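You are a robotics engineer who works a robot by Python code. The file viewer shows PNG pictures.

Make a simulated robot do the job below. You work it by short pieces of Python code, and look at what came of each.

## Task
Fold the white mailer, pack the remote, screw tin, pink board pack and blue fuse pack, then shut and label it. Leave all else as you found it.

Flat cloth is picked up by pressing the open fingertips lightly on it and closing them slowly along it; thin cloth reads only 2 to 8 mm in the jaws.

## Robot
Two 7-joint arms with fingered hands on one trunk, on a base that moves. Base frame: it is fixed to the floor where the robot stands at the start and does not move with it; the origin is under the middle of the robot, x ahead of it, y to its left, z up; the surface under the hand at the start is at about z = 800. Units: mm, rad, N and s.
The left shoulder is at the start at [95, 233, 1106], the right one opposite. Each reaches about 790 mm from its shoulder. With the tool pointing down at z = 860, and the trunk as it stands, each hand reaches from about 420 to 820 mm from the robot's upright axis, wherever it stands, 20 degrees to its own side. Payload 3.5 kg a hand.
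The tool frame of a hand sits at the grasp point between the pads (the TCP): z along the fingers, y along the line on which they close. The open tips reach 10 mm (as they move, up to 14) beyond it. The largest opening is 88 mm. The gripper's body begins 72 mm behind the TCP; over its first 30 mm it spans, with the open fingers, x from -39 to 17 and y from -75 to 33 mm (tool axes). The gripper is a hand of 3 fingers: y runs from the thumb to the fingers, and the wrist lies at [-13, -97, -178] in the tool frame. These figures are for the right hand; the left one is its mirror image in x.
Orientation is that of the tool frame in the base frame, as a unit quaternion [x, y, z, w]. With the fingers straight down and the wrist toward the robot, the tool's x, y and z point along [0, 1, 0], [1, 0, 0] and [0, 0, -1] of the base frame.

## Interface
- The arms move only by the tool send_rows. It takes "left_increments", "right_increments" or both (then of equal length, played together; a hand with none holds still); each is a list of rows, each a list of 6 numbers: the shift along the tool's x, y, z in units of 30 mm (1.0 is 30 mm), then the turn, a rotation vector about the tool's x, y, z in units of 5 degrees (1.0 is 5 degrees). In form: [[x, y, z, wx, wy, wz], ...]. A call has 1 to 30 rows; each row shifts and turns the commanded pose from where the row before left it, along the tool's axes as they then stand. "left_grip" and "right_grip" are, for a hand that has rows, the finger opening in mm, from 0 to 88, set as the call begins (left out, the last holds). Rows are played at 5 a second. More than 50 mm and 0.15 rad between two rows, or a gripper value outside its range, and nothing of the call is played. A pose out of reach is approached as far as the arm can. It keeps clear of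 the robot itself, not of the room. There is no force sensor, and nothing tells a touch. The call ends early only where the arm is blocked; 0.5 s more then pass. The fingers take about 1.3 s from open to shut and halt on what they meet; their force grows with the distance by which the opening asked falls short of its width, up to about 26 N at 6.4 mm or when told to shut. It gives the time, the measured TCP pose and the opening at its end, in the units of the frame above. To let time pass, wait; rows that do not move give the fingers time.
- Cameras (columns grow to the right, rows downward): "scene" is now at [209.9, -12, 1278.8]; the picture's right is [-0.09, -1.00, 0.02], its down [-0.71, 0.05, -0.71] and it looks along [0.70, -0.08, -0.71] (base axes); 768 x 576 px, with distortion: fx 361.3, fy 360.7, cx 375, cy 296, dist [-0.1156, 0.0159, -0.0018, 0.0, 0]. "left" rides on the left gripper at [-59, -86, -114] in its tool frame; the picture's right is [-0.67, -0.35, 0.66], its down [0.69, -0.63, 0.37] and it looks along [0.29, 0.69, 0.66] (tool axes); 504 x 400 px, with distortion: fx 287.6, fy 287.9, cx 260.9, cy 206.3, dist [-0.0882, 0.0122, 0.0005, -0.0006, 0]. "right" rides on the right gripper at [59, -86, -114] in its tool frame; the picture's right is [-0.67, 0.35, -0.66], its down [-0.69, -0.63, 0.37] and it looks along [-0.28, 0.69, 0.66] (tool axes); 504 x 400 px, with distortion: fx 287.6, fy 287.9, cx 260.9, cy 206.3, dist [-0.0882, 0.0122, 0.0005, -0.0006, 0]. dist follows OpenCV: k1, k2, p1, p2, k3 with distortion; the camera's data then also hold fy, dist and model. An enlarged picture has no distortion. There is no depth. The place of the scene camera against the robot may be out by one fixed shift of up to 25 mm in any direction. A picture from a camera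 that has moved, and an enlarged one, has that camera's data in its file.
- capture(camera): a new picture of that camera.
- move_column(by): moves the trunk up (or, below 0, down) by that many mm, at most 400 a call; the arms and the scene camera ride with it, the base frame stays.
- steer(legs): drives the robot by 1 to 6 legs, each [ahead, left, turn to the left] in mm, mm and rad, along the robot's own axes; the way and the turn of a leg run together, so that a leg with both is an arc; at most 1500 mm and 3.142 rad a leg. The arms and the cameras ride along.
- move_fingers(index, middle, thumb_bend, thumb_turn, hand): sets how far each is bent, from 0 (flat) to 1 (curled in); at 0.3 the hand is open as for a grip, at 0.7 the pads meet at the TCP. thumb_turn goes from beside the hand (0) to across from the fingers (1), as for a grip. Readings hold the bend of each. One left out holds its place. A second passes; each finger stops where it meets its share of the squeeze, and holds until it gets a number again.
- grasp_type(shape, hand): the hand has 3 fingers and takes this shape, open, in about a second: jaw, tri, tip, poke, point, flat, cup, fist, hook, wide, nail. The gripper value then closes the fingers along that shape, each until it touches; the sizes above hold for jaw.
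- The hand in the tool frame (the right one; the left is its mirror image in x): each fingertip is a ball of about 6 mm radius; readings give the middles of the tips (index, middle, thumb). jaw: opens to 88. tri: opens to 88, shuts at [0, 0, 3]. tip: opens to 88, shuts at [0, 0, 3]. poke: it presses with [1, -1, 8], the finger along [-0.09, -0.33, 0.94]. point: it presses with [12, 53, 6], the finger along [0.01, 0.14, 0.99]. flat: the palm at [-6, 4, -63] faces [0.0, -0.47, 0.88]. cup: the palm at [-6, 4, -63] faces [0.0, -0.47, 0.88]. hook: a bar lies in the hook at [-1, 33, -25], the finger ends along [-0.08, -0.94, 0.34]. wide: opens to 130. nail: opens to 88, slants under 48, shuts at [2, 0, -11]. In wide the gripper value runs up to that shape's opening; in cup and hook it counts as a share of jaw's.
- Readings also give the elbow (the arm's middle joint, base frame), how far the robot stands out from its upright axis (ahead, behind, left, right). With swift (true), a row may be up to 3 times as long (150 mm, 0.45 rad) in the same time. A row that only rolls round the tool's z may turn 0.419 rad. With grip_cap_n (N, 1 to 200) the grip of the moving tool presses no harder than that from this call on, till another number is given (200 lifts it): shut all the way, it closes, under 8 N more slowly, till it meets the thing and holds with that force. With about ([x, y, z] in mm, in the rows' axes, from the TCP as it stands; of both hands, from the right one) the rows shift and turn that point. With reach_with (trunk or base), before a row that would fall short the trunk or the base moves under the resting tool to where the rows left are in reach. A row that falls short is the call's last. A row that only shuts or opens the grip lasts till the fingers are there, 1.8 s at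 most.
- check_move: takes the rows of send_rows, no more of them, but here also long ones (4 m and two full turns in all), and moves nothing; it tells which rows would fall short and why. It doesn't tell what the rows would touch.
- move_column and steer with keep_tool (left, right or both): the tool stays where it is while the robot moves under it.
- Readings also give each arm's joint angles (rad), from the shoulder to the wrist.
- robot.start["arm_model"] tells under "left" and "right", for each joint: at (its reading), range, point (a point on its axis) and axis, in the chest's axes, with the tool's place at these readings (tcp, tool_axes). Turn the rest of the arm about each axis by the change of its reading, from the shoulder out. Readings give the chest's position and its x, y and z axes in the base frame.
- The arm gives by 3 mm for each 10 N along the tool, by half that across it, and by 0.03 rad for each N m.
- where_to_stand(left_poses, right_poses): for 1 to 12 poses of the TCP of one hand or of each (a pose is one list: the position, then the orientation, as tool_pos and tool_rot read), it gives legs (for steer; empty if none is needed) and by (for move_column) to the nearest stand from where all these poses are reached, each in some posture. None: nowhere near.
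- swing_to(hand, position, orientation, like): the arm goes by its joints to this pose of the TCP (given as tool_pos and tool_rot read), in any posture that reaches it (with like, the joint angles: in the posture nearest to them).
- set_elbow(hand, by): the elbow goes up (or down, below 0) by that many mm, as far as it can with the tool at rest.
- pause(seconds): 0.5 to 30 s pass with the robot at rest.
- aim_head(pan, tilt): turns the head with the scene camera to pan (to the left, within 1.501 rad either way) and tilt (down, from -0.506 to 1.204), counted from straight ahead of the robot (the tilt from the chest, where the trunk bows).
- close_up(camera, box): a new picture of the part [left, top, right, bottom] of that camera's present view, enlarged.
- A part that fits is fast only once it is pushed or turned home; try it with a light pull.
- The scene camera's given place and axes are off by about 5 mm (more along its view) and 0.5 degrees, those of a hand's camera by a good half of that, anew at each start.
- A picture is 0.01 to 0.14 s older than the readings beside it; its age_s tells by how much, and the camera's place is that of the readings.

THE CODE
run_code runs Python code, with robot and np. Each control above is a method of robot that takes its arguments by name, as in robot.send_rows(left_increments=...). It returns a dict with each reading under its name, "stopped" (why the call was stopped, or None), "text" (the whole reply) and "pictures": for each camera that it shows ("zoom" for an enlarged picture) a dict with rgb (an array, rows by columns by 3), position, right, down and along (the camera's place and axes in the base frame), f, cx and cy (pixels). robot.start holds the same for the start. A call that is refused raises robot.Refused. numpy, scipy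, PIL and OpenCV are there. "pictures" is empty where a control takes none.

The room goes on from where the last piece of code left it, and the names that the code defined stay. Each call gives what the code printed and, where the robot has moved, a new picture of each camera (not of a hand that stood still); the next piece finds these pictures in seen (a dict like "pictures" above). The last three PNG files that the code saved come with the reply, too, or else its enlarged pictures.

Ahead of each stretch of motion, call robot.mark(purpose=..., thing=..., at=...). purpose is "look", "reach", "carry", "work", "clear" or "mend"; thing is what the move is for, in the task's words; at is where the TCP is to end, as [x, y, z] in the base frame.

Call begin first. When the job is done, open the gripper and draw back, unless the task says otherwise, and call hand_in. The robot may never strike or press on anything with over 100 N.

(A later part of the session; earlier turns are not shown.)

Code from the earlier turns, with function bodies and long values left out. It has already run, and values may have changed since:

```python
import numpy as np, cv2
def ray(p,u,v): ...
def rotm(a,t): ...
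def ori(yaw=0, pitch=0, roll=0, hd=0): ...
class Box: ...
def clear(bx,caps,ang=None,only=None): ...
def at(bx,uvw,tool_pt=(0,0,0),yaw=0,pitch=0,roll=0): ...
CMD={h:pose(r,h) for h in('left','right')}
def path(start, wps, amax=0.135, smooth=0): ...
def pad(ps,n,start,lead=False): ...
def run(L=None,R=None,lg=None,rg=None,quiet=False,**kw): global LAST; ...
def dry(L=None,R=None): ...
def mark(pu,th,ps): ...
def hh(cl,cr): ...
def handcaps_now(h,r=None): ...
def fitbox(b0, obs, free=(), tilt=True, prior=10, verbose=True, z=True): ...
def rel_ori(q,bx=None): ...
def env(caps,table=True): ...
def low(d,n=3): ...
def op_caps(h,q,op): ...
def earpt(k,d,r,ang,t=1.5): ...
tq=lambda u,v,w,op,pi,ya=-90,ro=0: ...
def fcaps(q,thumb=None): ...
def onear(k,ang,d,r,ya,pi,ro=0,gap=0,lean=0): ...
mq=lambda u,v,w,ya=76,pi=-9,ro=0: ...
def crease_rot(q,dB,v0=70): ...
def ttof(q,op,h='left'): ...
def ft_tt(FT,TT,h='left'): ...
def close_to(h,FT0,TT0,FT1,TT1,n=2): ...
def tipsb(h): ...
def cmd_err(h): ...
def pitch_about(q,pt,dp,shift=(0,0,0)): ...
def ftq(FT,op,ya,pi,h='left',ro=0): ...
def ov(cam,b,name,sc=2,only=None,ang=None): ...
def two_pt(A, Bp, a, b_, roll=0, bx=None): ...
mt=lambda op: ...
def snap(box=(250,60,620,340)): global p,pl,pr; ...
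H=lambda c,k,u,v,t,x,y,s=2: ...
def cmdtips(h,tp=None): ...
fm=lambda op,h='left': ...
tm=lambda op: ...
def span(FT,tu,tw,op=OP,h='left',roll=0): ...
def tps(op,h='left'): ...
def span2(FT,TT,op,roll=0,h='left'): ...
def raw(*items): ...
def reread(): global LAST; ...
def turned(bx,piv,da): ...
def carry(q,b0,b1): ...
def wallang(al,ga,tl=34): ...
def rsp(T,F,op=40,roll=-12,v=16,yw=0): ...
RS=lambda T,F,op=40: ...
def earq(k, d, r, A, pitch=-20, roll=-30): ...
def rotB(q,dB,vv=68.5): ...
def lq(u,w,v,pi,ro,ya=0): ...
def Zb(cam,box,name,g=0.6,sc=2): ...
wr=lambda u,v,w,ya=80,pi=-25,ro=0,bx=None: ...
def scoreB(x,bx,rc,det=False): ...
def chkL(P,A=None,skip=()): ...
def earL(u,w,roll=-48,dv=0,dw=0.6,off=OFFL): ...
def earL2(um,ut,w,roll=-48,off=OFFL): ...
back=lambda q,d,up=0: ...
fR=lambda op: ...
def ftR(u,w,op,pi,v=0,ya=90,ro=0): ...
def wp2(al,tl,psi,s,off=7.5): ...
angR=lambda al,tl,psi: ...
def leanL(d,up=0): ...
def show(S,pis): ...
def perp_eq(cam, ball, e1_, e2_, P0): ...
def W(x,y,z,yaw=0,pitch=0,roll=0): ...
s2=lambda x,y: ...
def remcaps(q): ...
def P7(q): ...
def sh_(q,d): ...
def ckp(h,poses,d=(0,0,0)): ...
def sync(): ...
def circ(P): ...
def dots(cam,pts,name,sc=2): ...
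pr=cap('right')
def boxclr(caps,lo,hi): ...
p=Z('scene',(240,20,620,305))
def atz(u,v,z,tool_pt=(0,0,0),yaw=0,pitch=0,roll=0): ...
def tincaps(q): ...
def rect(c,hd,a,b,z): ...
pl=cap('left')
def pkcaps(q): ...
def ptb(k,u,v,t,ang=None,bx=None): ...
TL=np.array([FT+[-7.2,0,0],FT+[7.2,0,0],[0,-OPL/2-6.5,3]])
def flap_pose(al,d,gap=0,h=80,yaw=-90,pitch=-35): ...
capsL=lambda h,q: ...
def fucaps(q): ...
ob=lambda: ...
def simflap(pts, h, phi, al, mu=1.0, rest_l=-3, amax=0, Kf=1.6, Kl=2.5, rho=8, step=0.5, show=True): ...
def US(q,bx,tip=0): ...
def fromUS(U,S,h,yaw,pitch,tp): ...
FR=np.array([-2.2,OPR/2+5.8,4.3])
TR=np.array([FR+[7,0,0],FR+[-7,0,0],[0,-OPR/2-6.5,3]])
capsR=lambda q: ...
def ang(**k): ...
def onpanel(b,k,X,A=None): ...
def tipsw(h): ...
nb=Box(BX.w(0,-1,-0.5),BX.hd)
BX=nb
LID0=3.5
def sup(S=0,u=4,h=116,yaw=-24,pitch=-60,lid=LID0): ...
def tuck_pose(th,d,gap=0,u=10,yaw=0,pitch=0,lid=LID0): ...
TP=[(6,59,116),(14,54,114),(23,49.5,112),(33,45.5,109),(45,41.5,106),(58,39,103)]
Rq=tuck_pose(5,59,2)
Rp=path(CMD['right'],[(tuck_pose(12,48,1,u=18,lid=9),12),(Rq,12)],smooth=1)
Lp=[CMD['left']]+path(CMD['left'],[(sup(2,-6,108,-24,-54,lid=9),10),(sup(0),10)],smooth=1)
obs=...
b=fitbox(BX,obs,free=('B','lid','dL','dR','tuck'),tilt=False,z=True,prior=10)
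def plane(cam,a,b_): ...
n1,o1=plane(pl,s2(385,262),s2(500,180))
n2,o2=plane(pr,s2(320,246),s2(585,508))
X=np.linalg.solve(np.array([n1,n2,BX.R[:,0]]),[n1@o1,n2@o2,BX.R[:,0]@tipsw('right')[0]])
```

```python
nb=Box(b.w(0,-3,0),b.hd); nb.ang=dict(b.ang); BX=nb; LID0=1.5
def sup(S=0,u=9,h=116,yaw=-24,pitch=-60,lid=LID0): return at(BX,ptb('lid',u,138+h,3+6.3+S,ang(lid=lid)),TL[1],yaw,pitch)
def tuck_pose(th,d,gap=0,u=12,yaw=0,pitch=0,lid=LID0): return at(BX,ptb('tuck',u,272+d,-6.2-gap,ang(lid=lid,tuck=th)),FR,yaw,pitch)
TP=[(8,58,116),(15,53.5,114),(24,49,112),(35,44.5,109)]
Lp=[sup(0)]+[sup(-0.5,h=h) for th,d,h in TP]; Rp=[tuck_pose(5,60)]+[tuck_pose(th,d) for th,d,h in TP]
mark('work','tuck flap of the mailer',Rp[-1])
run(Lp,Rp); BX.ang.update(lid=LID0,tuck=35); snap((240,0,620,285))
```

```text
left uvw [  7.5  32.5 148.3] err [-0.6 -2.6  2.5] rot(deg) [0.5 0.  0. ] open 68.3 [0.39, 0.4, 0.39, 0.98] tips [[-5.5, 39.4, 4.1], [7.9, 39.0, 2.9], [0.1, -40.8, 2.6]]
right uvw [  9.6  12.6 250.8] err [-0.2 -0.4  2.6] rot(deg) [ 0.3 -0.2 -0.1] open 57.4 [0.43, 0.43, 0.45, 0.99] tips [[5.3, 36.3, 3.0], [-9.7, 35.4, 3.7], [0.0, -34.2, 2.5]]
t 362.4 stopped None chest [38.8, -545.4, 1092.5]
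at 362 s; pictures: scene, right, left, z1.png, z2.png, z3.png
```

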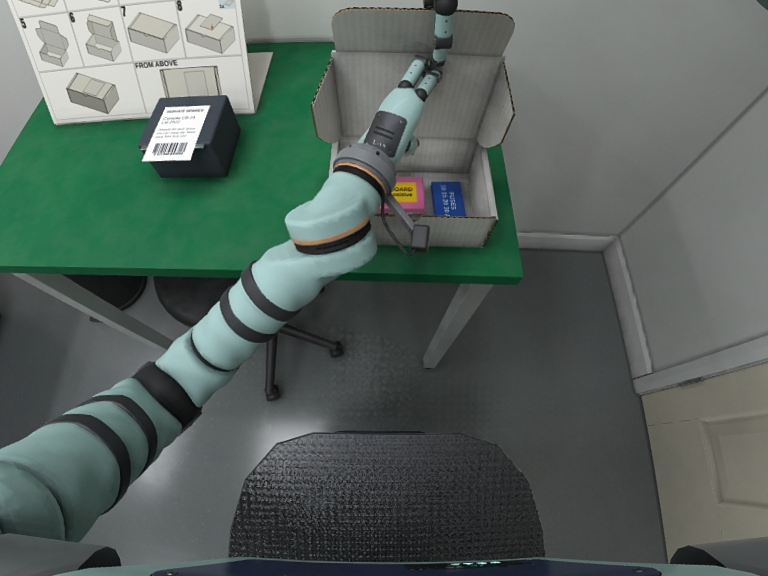

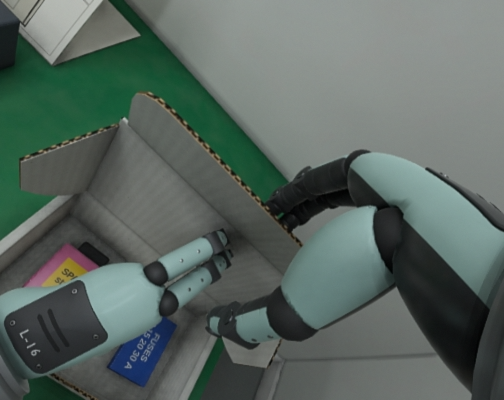

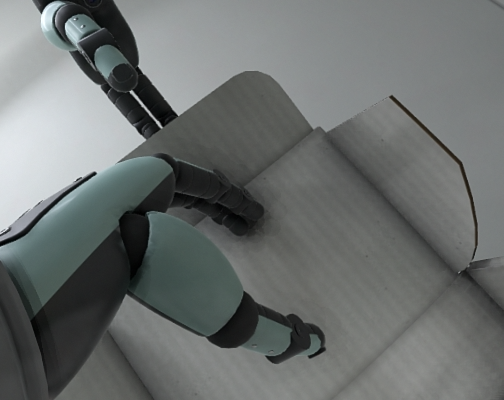

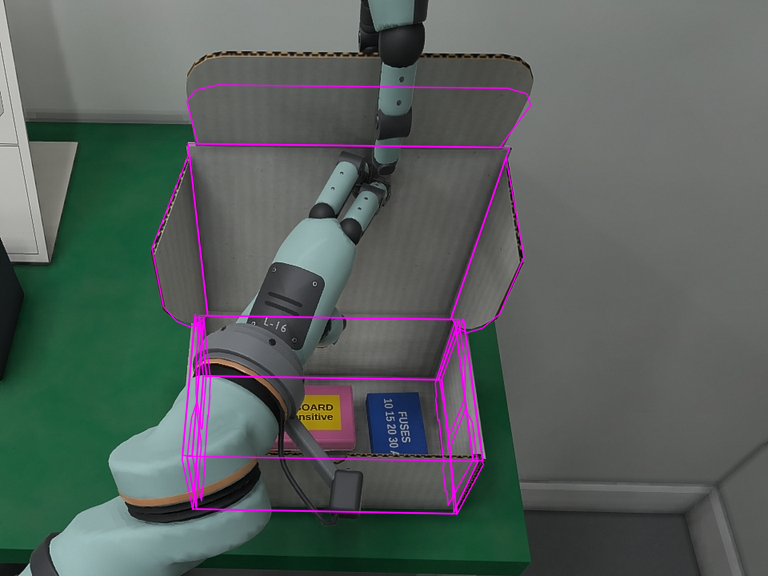

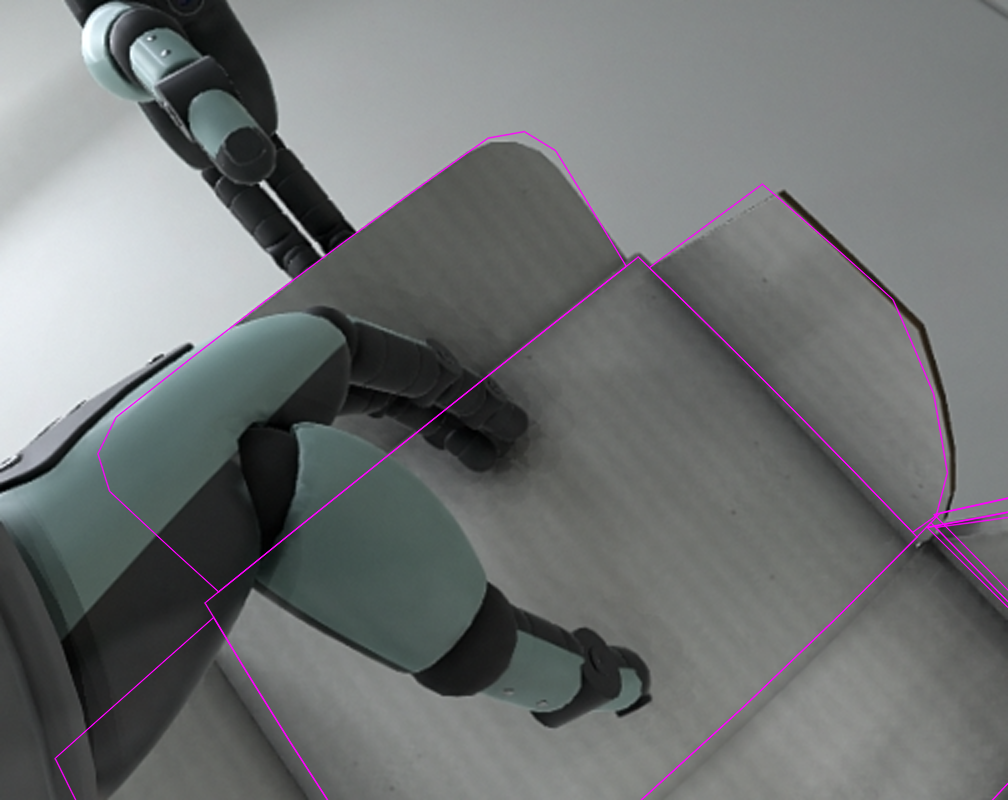

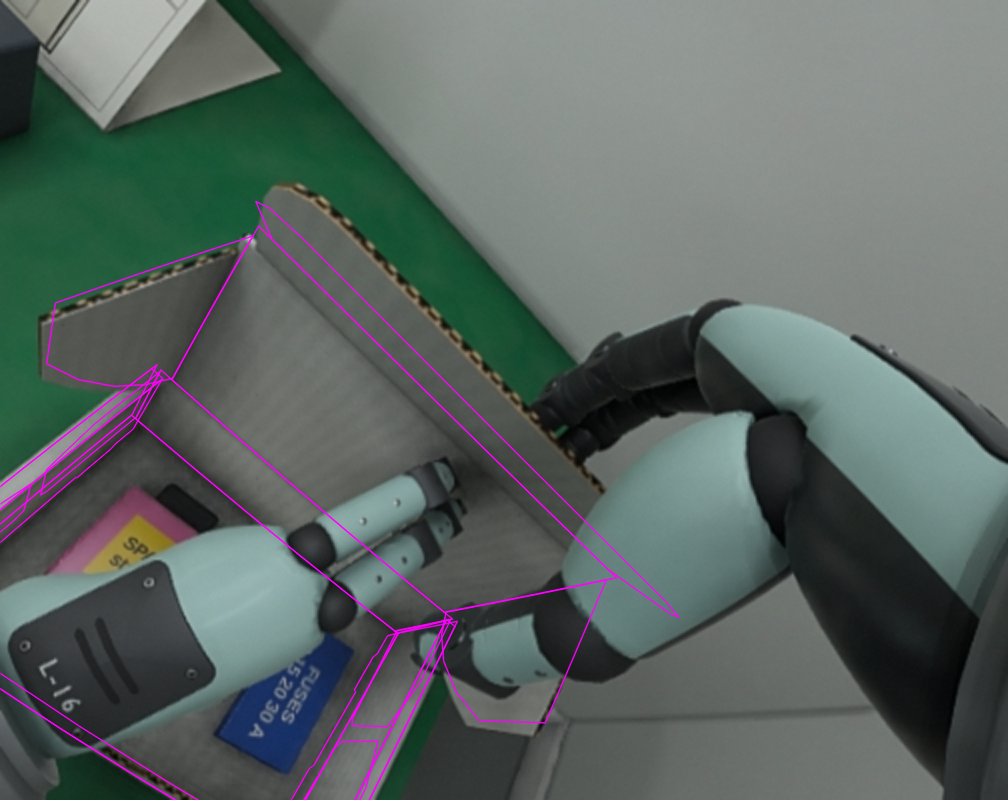

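```python
TP=[(46,42.5,108),(57,40.5,107),(67,39,106),(77,37.5,105)]
Lp=[sup(-0.5,h=h) for th,d,h in TP]; Rp=[tuck_pose(th,d) for th,d,h in TP]
ok=True
for (th,d,h),ql,qr in zip(TP,Lp,Rp):
    cl=capsL('left',ql); c=clear(BX,cl,ang(lid=3,tuck=th-10),only=['tuck']); k=hh(cl,capsR(qr)); print(th,c,k); ok&=k[0]>8
if ok:
    run(Lp,Rp); BX.ang.update(lid=3,tuck=62); snap((240,0,620,285))
```

```text
46 {'tuck': (13.4, 'mid')} (26.8, 'mid', 'idxtip')
57 {'tuck': (12.9, 'mid')} (21.0, 'mid', 'idxtip')
67 {'tuck': (10.5, 'mid')} (15.9, 'idx', 'idxtip')
77 {'tuck': (7.7, 'mid')} (10.3, 'idx', 'idxtip')
left uvw [  7.7  33.2 142.9] err [-0.4 -2.   1.1] rot(deg) [0.4 0.1 0.1] open 69.8 [0.39, 0.38, 0.39, 0.98] tips [[-5.5, 39.4, 4.1], [9.7, 41.3, 3.2], [0.1, -40.8, 2.6]]
right uvw [ 10.1  -2.2 227.1] err [ 0.3 -0.2  4.2] rot(deg) [ 0.2 -0.2 -0.1] open 54.2 [0.46, 0.47, 0.45, 0.99] tips [[5.3, 31.9, 4.4], [-9.5, 32.3, 2.4], [0.0, -34.2, 2.5]]
t 363.7 stopped None chest [38.7, -546.6, 1093.4]
at 364 s; pictures: scene, right, left, z1.png, z2.png, z3.png
```

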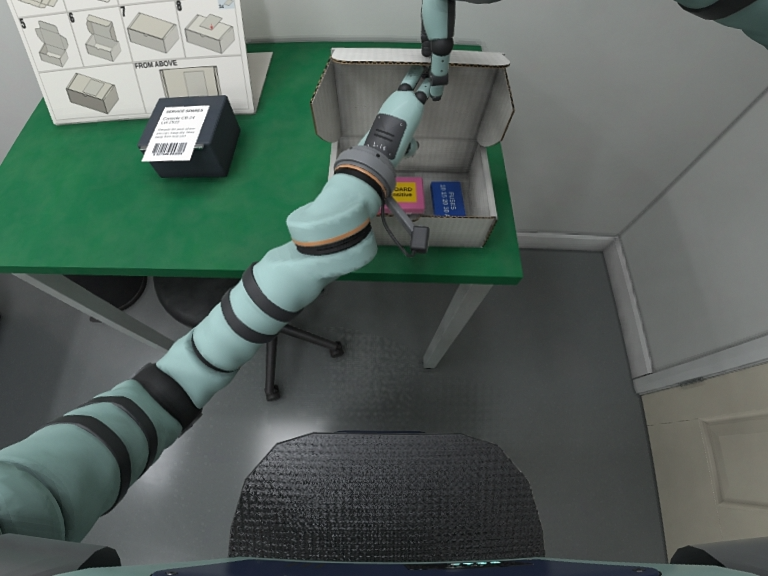

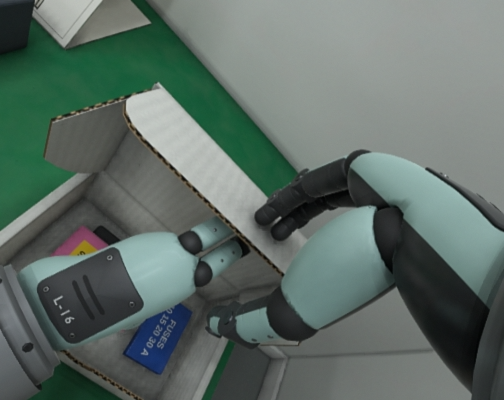

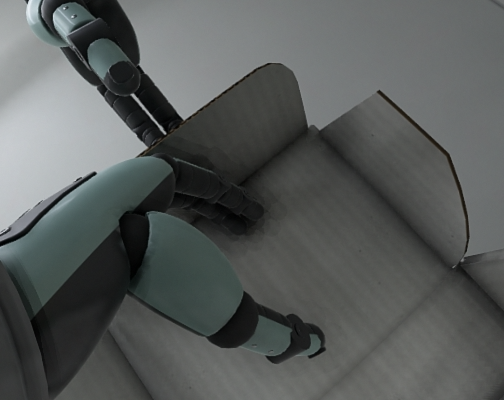

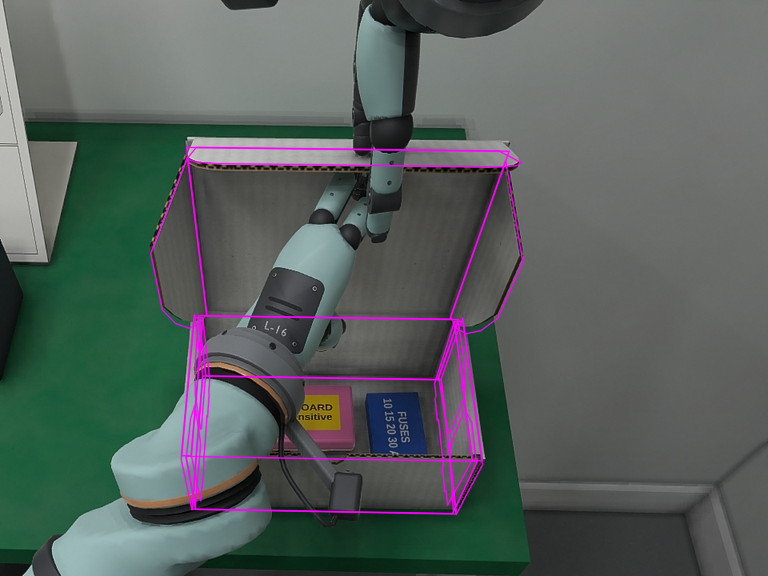

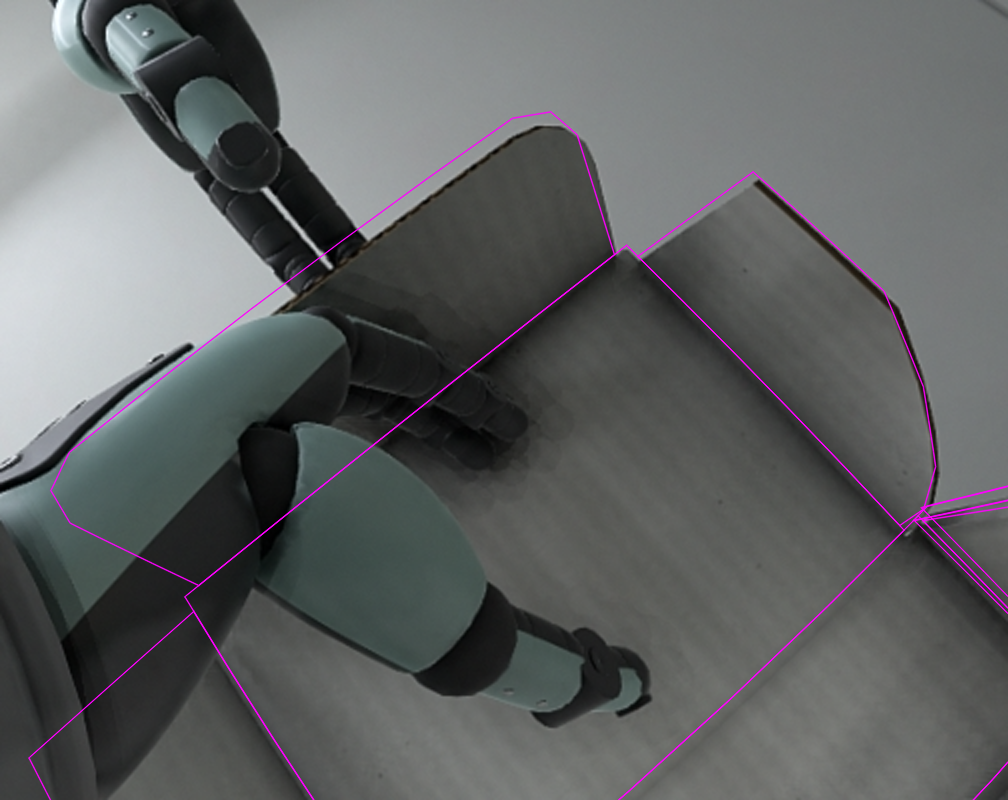

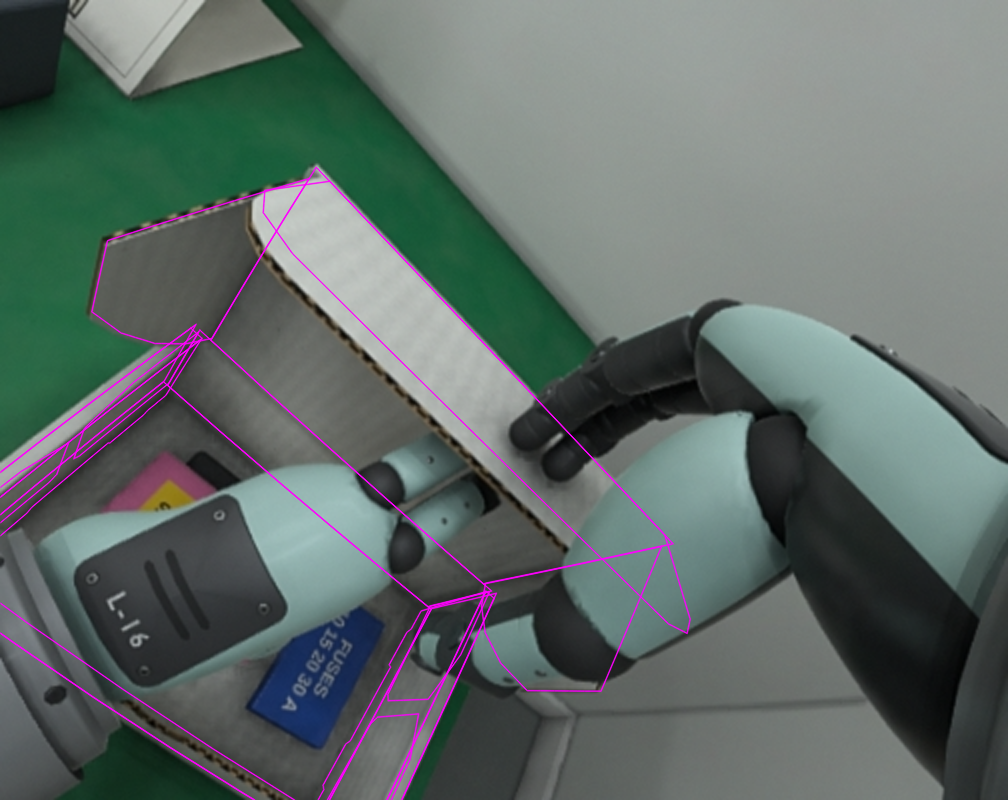

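```python
def flapq(h_,phi,U,S=38,h=95,yaw=65,pitch=-35):
    s=-1 if h_=='left' else 1; tp=TL[0] if h_=='left' else TL[0]*[-1,1,1]
    return at(BX,ptb('lid',s*U,138+h,1.5+S,ang(lid=phi)),tp,s*yaw,pitch)
def lidq(u,S,h,yaw,pitch): return at(BX,ptb('lid',u,138+h,1.5+S,ang(lid=2)),TL[1],yaw,pitch)
Lpre=flapq('left',2,132,44,92)
Lp=path(CMD['left'],[(lidq(2,26,94,-25,-58),12),(lidq(-25,70,82,-30,-52),25),(lidq(-90,100,82,-45,-44),30),(lidq(-142,85,88,-60,-37),28),(Lpre,20)],smooth=1)
TP=[(88,36.5),(100,35.5),(111,34.8),(121,34.3),(130,34)]
RT=[tuck_pose(th,d,pitch=-(th-77)*0.3) for th,d in TP]
Rp=[CMD['right']]*3+RT
print(len(Lp),len(Rp))
for i in range(len(Lp)):
    ql=Lp[i]; j=min(max(i-3,-1),4); th=70 if j<0 else TP[j][0]-6; qr=Rp[min(i,len(Rp)-1)]
    cl=capsL('left',ql); A=ang(lid=2,tuck=th); print(th,low(clear(BX,cl,A),2),low(env(cl),1),hh(cl,capsR(qr)),low(clear(BX,capsR(qr),A,only=['lid','dR']),1))
dry(Lp,Rp)
```

```text
13 8
70 [('lid', 7.4, 'midtip'), ('tuck', 15.0, 'mid')] [('table', 96.0, 'thumbtip')] (16.8, 'idx', 'idxtip') [('lid', 29.4, 'midtip')]
70 [('lid', 18.3, 'midtip'), ('tuck', 22.8, 'mid')] [('table', 91.5, 'thumbtip')] (25.7, 'mid', 'idxtip') [('lid', 29.4, 'midtip')]
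70 [('tuck', 31.4, 'mid'), ('lid', 33.3, 'midtip')] [('table', 87.6, 'thumbtip')] (33.1, 'idx', 'thumbtip') [('lid', 29.4, 'midtip')]
82 [('F', 22.7, 'thumb'), ('tuck', 26.7, 'mid')] [('table', 84.6, 'thumbtip')] (33.0, 'idx', 'thumbtip') [('lid', 28.2, 'idxtip')]
94 [('F', 15.3, 'thumb'), ('tuck', 25.5, 'mid')] [('table', 83.7, 'thumbtip')] (38.4, 'idx', 'thumbtip') [('lid', 27.0, 'mid')]
105 [('F', 13.8, 'thumbtip'), ('tL', 18.6, 'thumb')] [('table', 85.1, 'thumbtip')] (53.2, 'idx', 'thumbtip') [('lid', 25.2, 'mid')]
115 [('tL', 15.0, 'thumbtip'), ('oL', 15.6, 'thumbtip')] [('table', 87.8, 'thumbtip')] (70.0, 'idxtip', 'thumbtip') [('lid', 23.5, 'mid')]
124 [('oL', 32.7, 'thumbtip'), ('tL', 33.3, 'thumbtip')] [('table', 91.8, 'thumbtip')] (85.0, 'palm', 'cam') [('lid', 21.7, 'mid')]
124 [('dL', 27.6, 'midtip'), ('tuck', 49.9, 'midtip')] [('table', 97.0, 'thumbtip')] (102.6, 'idx', 'cam') [('lid', 21.7, 'mid')]
124 [('dL', 23.9, 'midtip'), ('tuck', 54.9, 'midtip')] [('table', 101.9, 'thumbtip')] (117.1, 'idx', 'cam') [('lid', 21.7, 'mid')]
124 [('dL', 16.1, 'midtip'), ('tuck', 51.2, 'idxtip')] [('table', 105.2, 'thumbtip')] (128.2, 'idx', 'cam') [('lid', 21.7, 'mid')]
124 [('dL', 6.9, 'idxtip'), ('tuck', 42.5, 'idxtip')] [('table', 107.7, 'thumbtip')] (131.1, 'idxtip', 'idxtip') [('lid', 21.7, 'mid')]
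124 [('dL', 7.8, 'idxtip'), ('tuck', 36.2, 'idxtip')] [('disp', 101.2, 'thumb')] (127.2, 'idxtip', 'idxtip') [('lid', 21.7, 'mid')]
13 rows; ['every row is in reach']
at 364 s; pictures: scene
```

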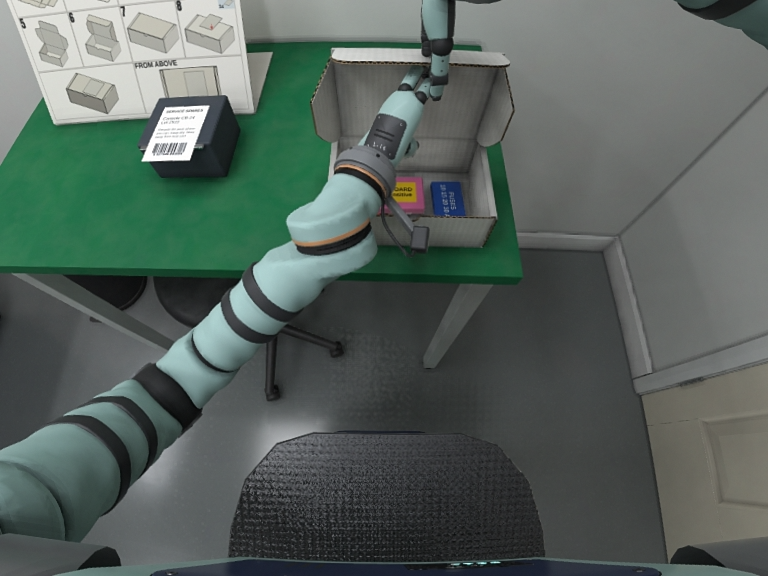

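```python
Lpre=flapq('left',2,136,42,93)
Lp=path(CMD['left'],[(lidq(2,26,94,-25,-58),12),(lidq(-25,70,84,-30,-52),25),(lidq(-90,100,86,-45,-44),30),(lidq(-155,80,90,-60,-37),30),(Lpre,22)],smooth=1)
mark('work','tuck flap of the mailer',RT[-1])
run(Lp,Rp); BX.ang.update(lid=2,tuck=122); snap((240,0,620,285))
```

```text
left uvw [-170.3   12.3  140. ] err [-0.5 -2.7 -1.6] rot(deg) [-0.1  0.3  0.3] open 69.0 [0.39, 0.39, 0.39, 0.98] tips [[-5.5, 39.4, 4.1], [10.6, 40.1, 3.7], [0.1, -40.8, 2.6]]
right uvw [  8.2   4.6 183.5] err [-1.6  1.9  1.8] rot(deg) [-0.2 -0.   0.1] open 55.4 [0.45, 0.45, 0.45, 0.99] tips [[5.8, 33.7, 3.6], [-9.4, 34.2, 3.5], [0.0, -34.2, 2.5]]
t 367.6 stopped None chest [40.2, -545.7, 1094.4]
at 368 s; pictures: scene, right, left, z1.png, z2.png, z3.png
```

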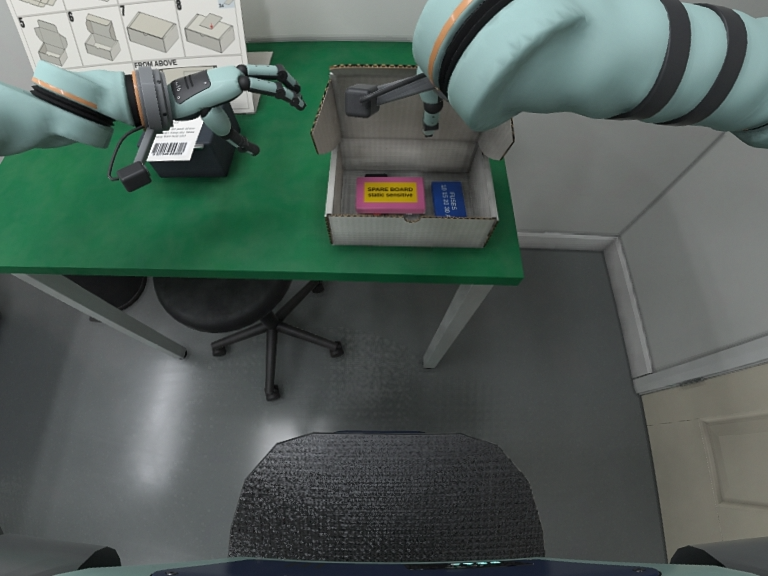

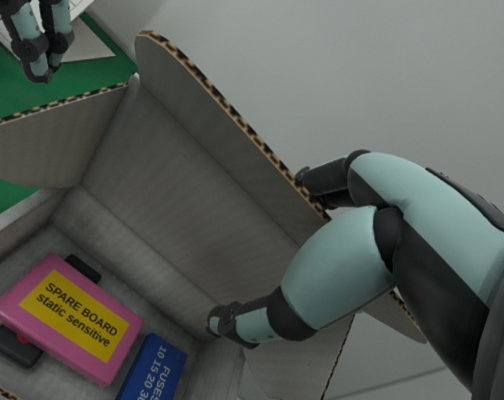

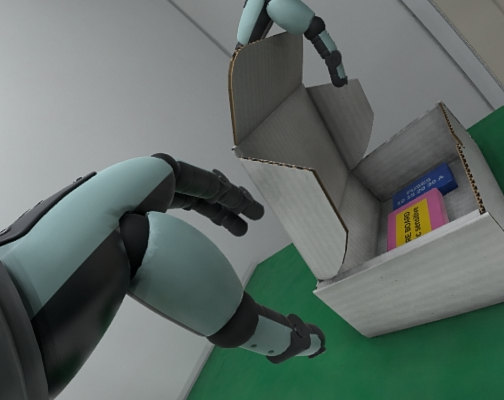

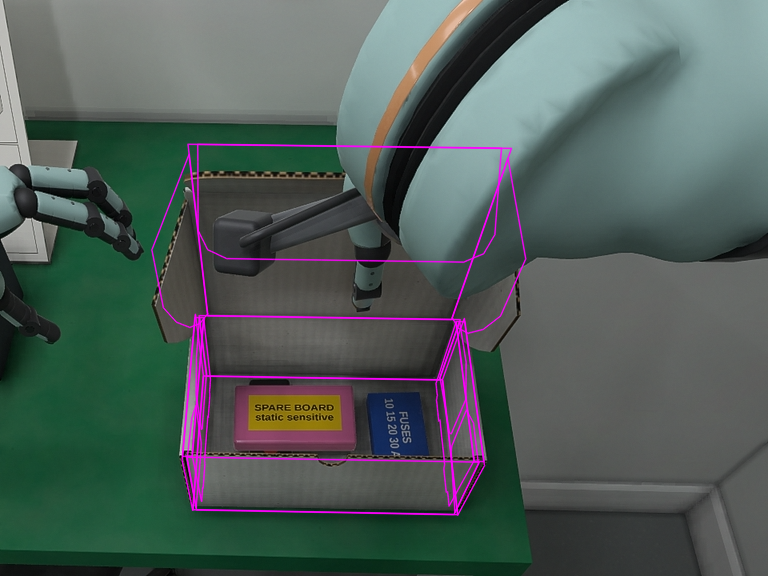

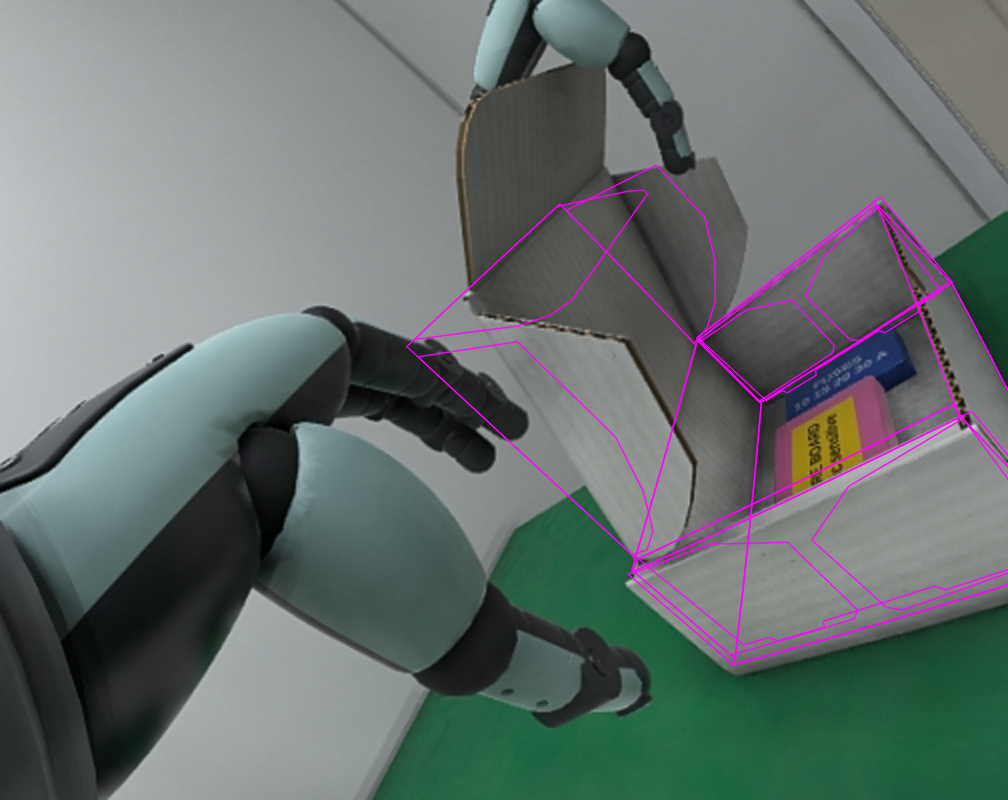

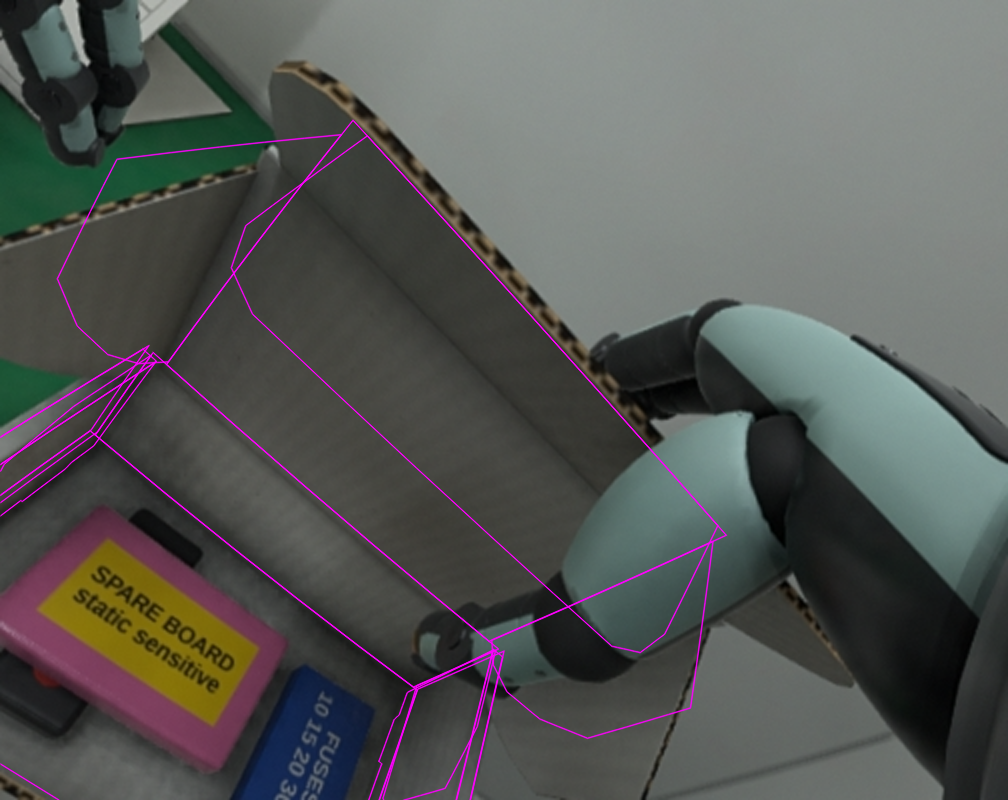

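```python
obs=[H(p,'F',105,-138,1.5,482,459,1),H(p,'F',-105,-138,1.5,185,452,1),H(p,'lid',-98,272,1.5,187,188,1),H(p,'dL',-158,245,1.5,155,305,1),H(p,'dL',-158,200,1.5,165,341,1),H(p,'dR',158,245,1.5,519,314,1),H(p,'dR',158,200,1.5,495,349,1),H(p,'oR',108,-70.5,0,458,512,1),H(p,'oL',-108,-70.5,0,191,508,1),
H(pl,'dR',158,245,1.5,716,159),H(pl,'dR',158,200,1.5,747,227),H(pl,'lid',98,272,1.5,606,170),H(pl,'lid',-98,272,1.5,467,297),H(pl,'dL',-158,245,1.5,626,340),H(pl,'dL',-158,200,1.5,695,463),H(pl,'oL',-177,70.5,0,628,584),H(pl,'F',-105,-138,1.5,965,424),H(pl,'tuck',-92,320,1.5,462,150),
H(pr,'lid',-98,272,1.5,270,150),H(pr,'tuck',-74,336,1.5,305,68)]
BX.ang.update(lid=18,tuck=30)
b=fitbox(BX,obs,free=('B','lid','dL','dR','tuck'),tilt=False,z=True,prior=20)
print(onpanel(b,'tuck',tipsw('right')),onpanel(b,'lid',tipsw('right')),low(clear(b,handcaps_now('right')),3))
z1=Zb('left',(290,225,380,300),'z1.png',0.5,2); z2=Zb('left',(310,110,400,185),'z2.png',0.5,2); z3=Zb('left',(215,0,375,125),'z3.png',0.5,2)
```

```text
o [ 527.1 -586.6  803. ] rel [-0.7  1.9  0.1] hd -1.6 tilt [0. 0. 0.] {'oL': 90.0, 'tL': 90.0, 'iL': 90.0, 'F': 92.7, 'B': 90.0, 'eBR': 87.4, 'eFR': 87.0, 'lid': 19.0, 'dR': 77.1, 'oR': 90.0, 'eFL': 90.0, 'eBL': 90.0, 'tR': 90.0, 'iR': 90.0, 'dL': 69.3, 'tuck': 31.7}
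res [ 3.4  2.   6.7  4.4  2.7  4.1  2.8  0.4  0.9  1.9  3.3  1.5  1.4  0.4  3.2  3.1  4.9  2.5  0.1 12.5]
[[  3.2 260.    1. ]
 [ 18.4 259.8   0.5]
 [  8.9 299.8  56. ]] [[  3.2 262.1  -5.3]
 [ 18.4 262.2  -5.8]
 [  8.9 267.1  62.5]] [('lid', -1.2, 'idxtip'), ('tuck', 0.4, 'thenar'), ('dR', 71.4, 'mid')]
at 368 s; pictures: z1.png, z2.png, z3.png
```

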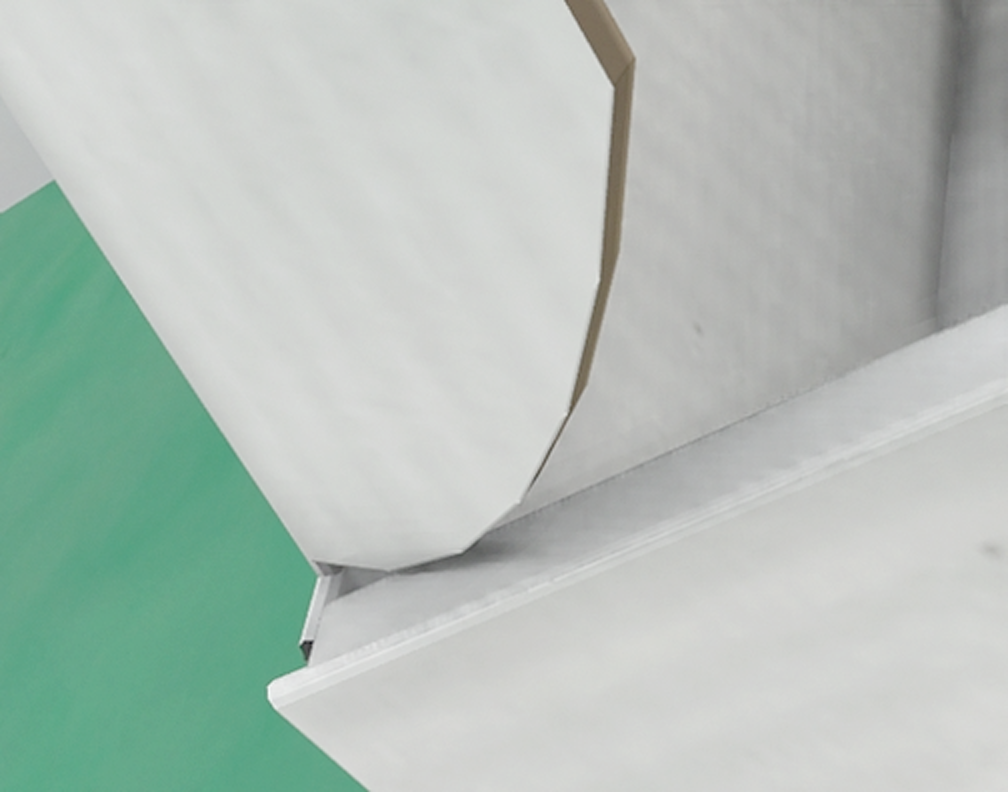

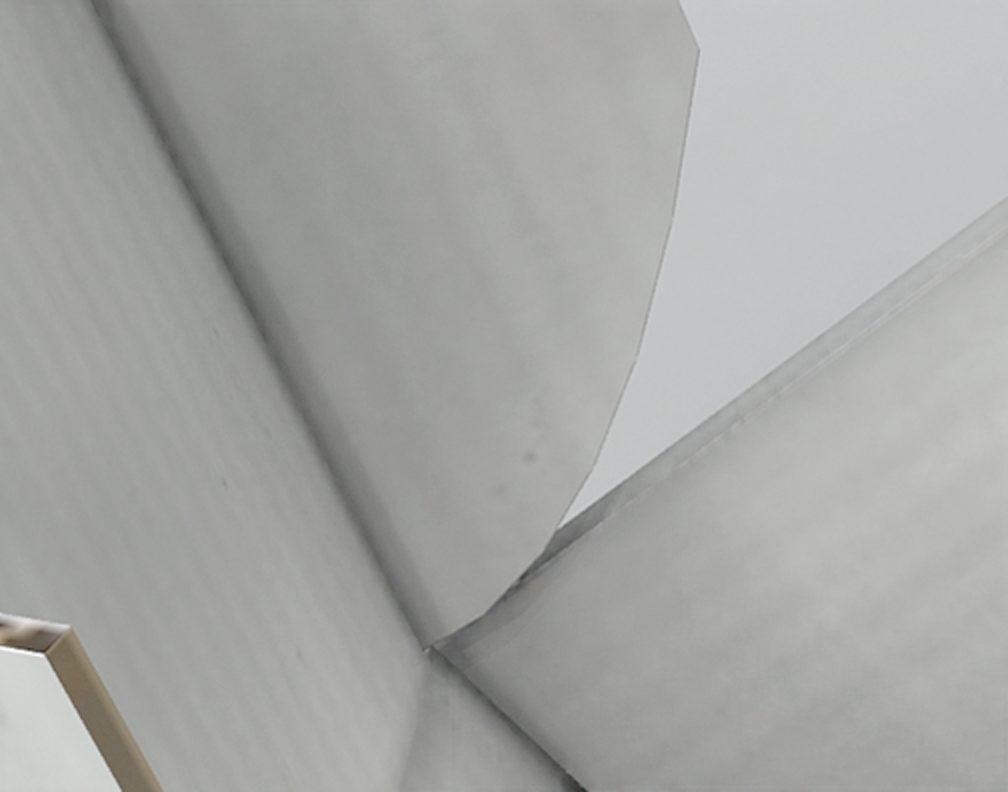

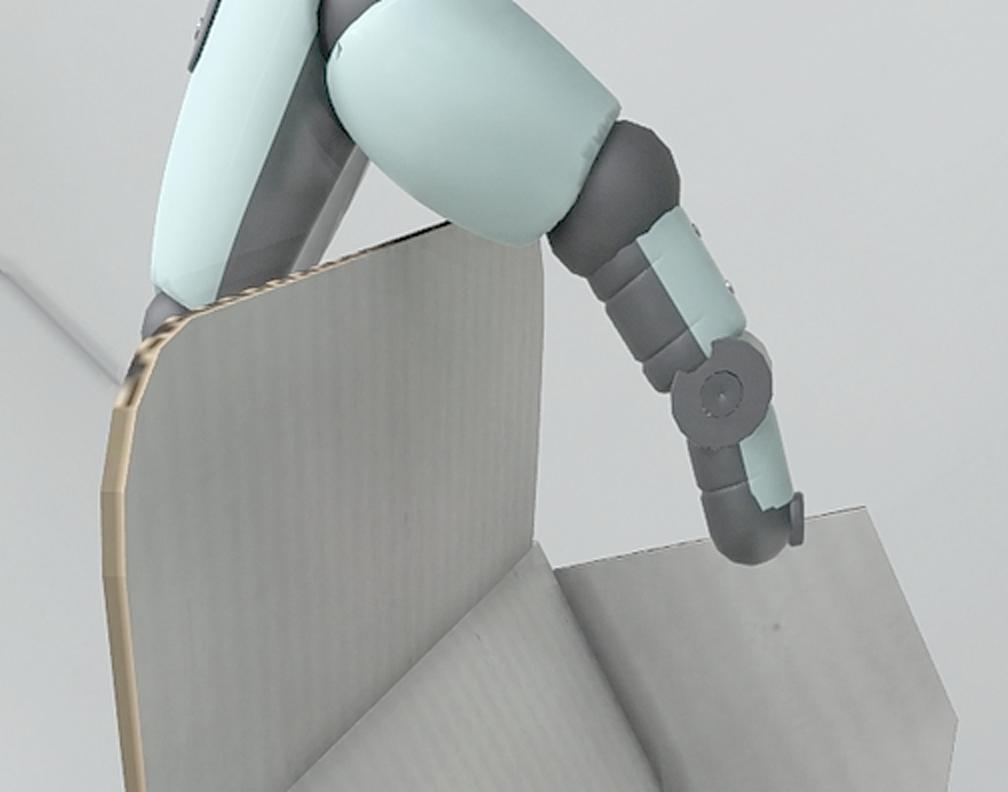

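```python
nb=Box(b.w(0,-1.5,0),b.hd); nb.ang=dict(b.ang); BX=nb; BX.ang['tuck']=33
def lidR(phi): return BX.R@rotm([1,0,0],np.radians(phi+BX.ang['B']-90))@BX.R.T
def cornerq(phi,u,S=-8,h=137,yaw=55,pitch=-28,k=1.0,phi0=7):
    R_=lidR(phi0+(phi-phi0)*k)@ori(yaw,pitch,0,BX.hd); return (BX.w(ptb('lid',u,138+h,1.5+S,ang(lid=phi)))-R_@TR[0],R_)
def inlid(X,phi): Y=onpanel(BX,'lid',X,ang(lid=phi)); return np.stack([Y[...,0],Y[...,2]-1.5,Y[...,1]-138],-1)
def tipsq(q,T): return np.array([q[0]+q[1]@t for t in T])
for u in(76,51):
    q=cornerq(7,u); print(inlid(tipsq(q,TR),7),low(clear(BX,capsR(q),ang(lid=7,dR=77 if u>60 else 92)),4))
print(rel_ori(CMD['right']),inlid(tipsq(CMD['right'],TR),19))
WP=[(cornerq(9,16,-10,148,8,-2),14),(cornerq(7,55,-8,160,40,-8),16),(cornerq(7,80,-10,152,55,-22),14),(cornerq(7,78,-10,137),10)]
Rp=path(CMD['right'],WP,smooth=1)
for i,q in enumerate(Rp):
    ph=[16,12,9][i] if i<3 else 7; print(inlid(tipsq(q,TR),ph)[[0,2]].ravel(),low(clear(BX,capsR(q),ang(lid=ph)),3))
for ph in(20,35,52):
    q=cornerq(ph,51); ql=flapq('left',ph,100,28,100); A=ang(lid=ph,dL=94,dR=93); print(ph,low(clear(BX,capsR(q),A),5),low(env(capsR(q)),1),low(clear(BX,capsL('left',ql),A),3),low(env(capsL('left',ql)),1))
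print(ckp('right',[WP[1][0],WP[3][0],cornerq(7,51),cornerq(30,51),cornerq(52,51)]),ckp('left',[flapq('left',7,100,28,100),flapq('left',52,100,28,100)]))
```

```text
[[ 76.   -8.  137. ]
 [ 84.  -19.5 137. ]
 [128.7  23.  106.1]] [('tuck', 0.6, 'idxtip'), ('lid', 0.7, 'idxtip'), ('dR', 16.7, 'thumbtip'), ('tR', 95.6, 'thumbtip')]
[[ 51.   -8.  137. ]
 [ 59.  -19.5 137. ]
 [103.7  23.  106.1]] [('dR', -1.5, 'thumbtip'), ('tuck', 0.6, 'idxtip'), ('lid', 0.7, 'idxtip'), ('tR', 93.5, 'thumbtip')]
[ -0.1 -15.9   0. ] [[  5.8  -5.9 121.9]
 [ 19.8  -5.9 121.9]
 [ 10.5  62.2 126.9]]
[  9.   -8.7 129.6  16.8  59.2 132.9] [('lid', 0.7, 'idxtip'), ('tuck', 1.6, 'thenar'), ('dR', 67.6, 'mid')]
[ 12.3  -8.3 138.1  23.2  59.3 138.5] [('tuck', 1.2, 'idxtip'), ('lid', 1.4, 'idxtip'), ('dR', 65.2, 'midtip')]
[ 16.8  -7.7 145.7  31.9  59.  143.7] [('tuck', 4.9, 'idxtip'), ('lid', 6.7, 'idxtip'), ('dR', 62.5, 'midtip')]
[ 23.8  -6.1 150.5  45.8  58.6 146. ] [('tuck', 6.1, 'idxtip'), ('lid', 10.6, 'idxtip'), ('dR', 57.6, 'midtip')]
[ 32.5  -7.4 153.5  62.6  53.9 147.9] [('tuck', 8.8, 'idxtip'), ('lid', 13.8, 'idxtip'), ('dR', 49.7, 'thumbtip')]
[ 41.7  -8.  156.2  79.5  48.8 149.5] [('tuck', 10.8, 'idxtip'), ('lid', 16.6, 'idxtip'), ('dR', 37.7, 'thumbtip')]
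[ 51.   -8.3 158.1  95.5  43.1 149.5] [('tuck', 12.1, 'idxtip'), ('lid', 18.5, 'idxtip'), ('dR', 29.1, 'thumbtip')]
[ 60.3  -8.8 157.7 109.7  36.9 145.2] [('tuck', 12.3, 'idxtip'), ('lid', 18.3, 'idxtip'), ('dR', 22.5, 'thumbtip')]
[ 69.5  -9.5 155.3 122.2  30.3 137.3] [('tuck', 11.6, 'idxtip'), ('lid', 16.2, 'idxtip'), ('dR', 18.9, 'thumbtip')]
[ 76.6  -9.9 151.2 130.8  24.7 127.9] [('tuck', 9.7, 'idxtip'), ('lid', 12.7, 'idxtip'), ('dR', 20.5, 'thumbtip')]
[ 78.8 -10.  144.8 132.7  22.1 117.3] [('tuck', 6.3, 'idxtip'), ('lid', 7.2, 'idxtip'), ('dR', 20.0, 'idxtip')]
[ 78.  -10.  137.  130.7  21.  106.1] [('lid', 2.5, 'idxtip'), ('tuck', 2.5, 'idxtip'), ('dR', 16.6, 'idxtip')]
20 [('dR', -1.2, 'thumbtip'), ('tuck', 0.6, 'idxtip'), ('lid', 0.7, 'idxtip'), ('tR', 82.8, 'thumbtip'), ('iR', 84.3, 'thumbtip')] [('table', 156.8, 'thumbtip')] [('dL', -4.1, 'idxtip'), ('lid', 9.9, 'midtip'), ('tuck', 23.4, 'idx')] [('table', 104.2, 'thumbtip')]
35 [('dR', -1.2, 'thumbtip'), ('tuck', 0.6, 'idxtip'), ('lid', 0.7, 'idxtip'), ('tR', 64.7, 'thumbtip'), ('iR', 66.2, 'thumbtip')] [('table', 123.6, 'cam')] [('dL', -4.1, 'idxtip'), ('lid', 10.3, 'mid'), ('tuck', 20.3, 'idx')] [('table', 85.6, 'thumbtip')]
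52 [('dR', -1.2, 'thumbtip'), ('tuck', 0.6, 'idxtip'), ('lid', 0.7, 'idxtip'), ('tR', 37.8, 'thumb'), ('oR', 39.3, 'thumb')] [('table', 64.8, 'cam')] [('dL', -4.1, 'idxtip'), ('lid', 10.5, 'mid'), ('tuck', 18.8, 'idx')] [('table', 59.3, 'thumbtip')]
every row is in reach every row is in reach
at 368 s; pictures: scene
```

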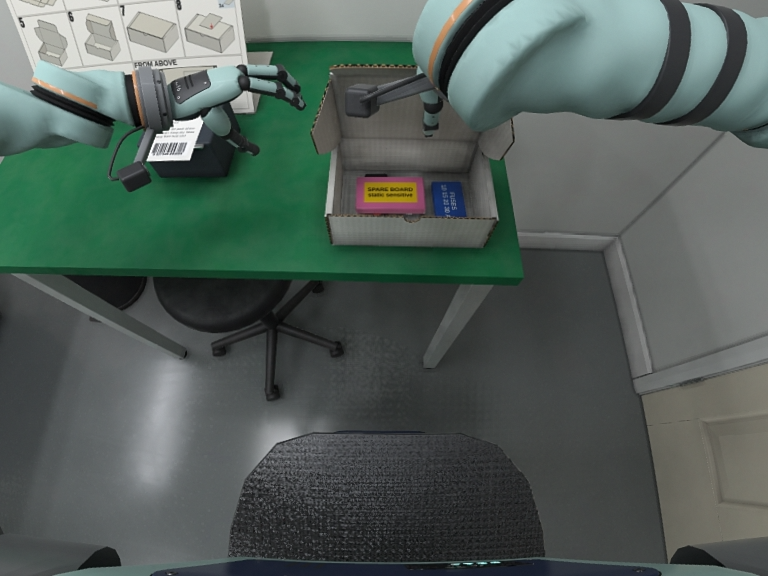

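```python
def cornerq(phi,u,S=-8,h=128,yaw=55,pitch=-28,k=1.0,phi0=7):
    R_=lidR(phi0+(phi-phi0)*k)@ori(yaw,pitch,0,BX.hd); return (BX.w(ptb('lid',u,138+h,1.5+S,ang(lid=phi)))-R_@TR[0],R_)
WP=[(cornerq(9,16,-11,142,8,-2),14),(cornerq(7,52,-10,152,38,-8),18),(cornerq(7,72,-11,146,55,-22),16),(cornerq(7,70,-9.5,128),11)]
Rp=path(CMD['right'],WP,smooth=1)
print([low(clear(BX,capsR(q),ang(lid=[16,12,9][i] if i<3 else 7)),1)[0] for i,q in enumerate(Rp)])
print(low(clear(BX,capsR(cornerq(7,50)),ang(lid=7,dR=92),only=['tuck']),1))
Lq=flapq('left',7,126,28,100)
Lp=pad(path(CMD['left'],[(Lq,5)]),len(Rp),CMD['left'],lead=True)
mark('reach','lid and dust flaps of the mailer',WP[-1][0])
run(Lp,Rp); BX.ang.update(lid=7); snap((240,0,620,285))
```

```text
[('tuck', 0.2, 'thenar'), ('lid', 1.8, 'idxtip'), ('tuck', 3.9, 'idxtip'), ('tuck', 4.5, 'idxtip'), ('tuck', 6.8, 'idxtip'), ('tuck', 7.2, 'thenar'), ('tuck', 9.8, 'idxtip'), ('tuck', 9.7, 'idxtip'), ('tuck', 8.8, 'idxtip'), ('tuck', 6.5, 'idxtip'), ('lid', 2.7, 'idxtip'), ('lid', 0.1, 'idx')]
[('tuck', -1.8, 'palm')]
left uvw [-158.9   19.1  146.1] err [ 0.8 -0.8  0.3] rot(deg) [-0.1  0.3  0.2] open 69.0 [0.39, 0.39, 0.39, 0.98] tips [[-5.5, 39.4, 4.1], [10.6, 40.1, 3.7], [0.1, -40.8, 2.6]]
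right uvw [ 98.9  51.  184.4] err [ 0.  -0.   0.4] rot(deg) [-0.  -0.1 -0.2] open 55.7 [0.45, 0.44, 0.45, 0.99] tips [[5.4, 34.1, 3.2], [-9.4, 34.2, 3.5], [0.0, -34.2, 2.5]]
t 371.0 stopped None chest [40.8, -546.6, 1094.0]
at 371 s; pictures: scene, right, left, z1.png, z2.png, z3.png
```

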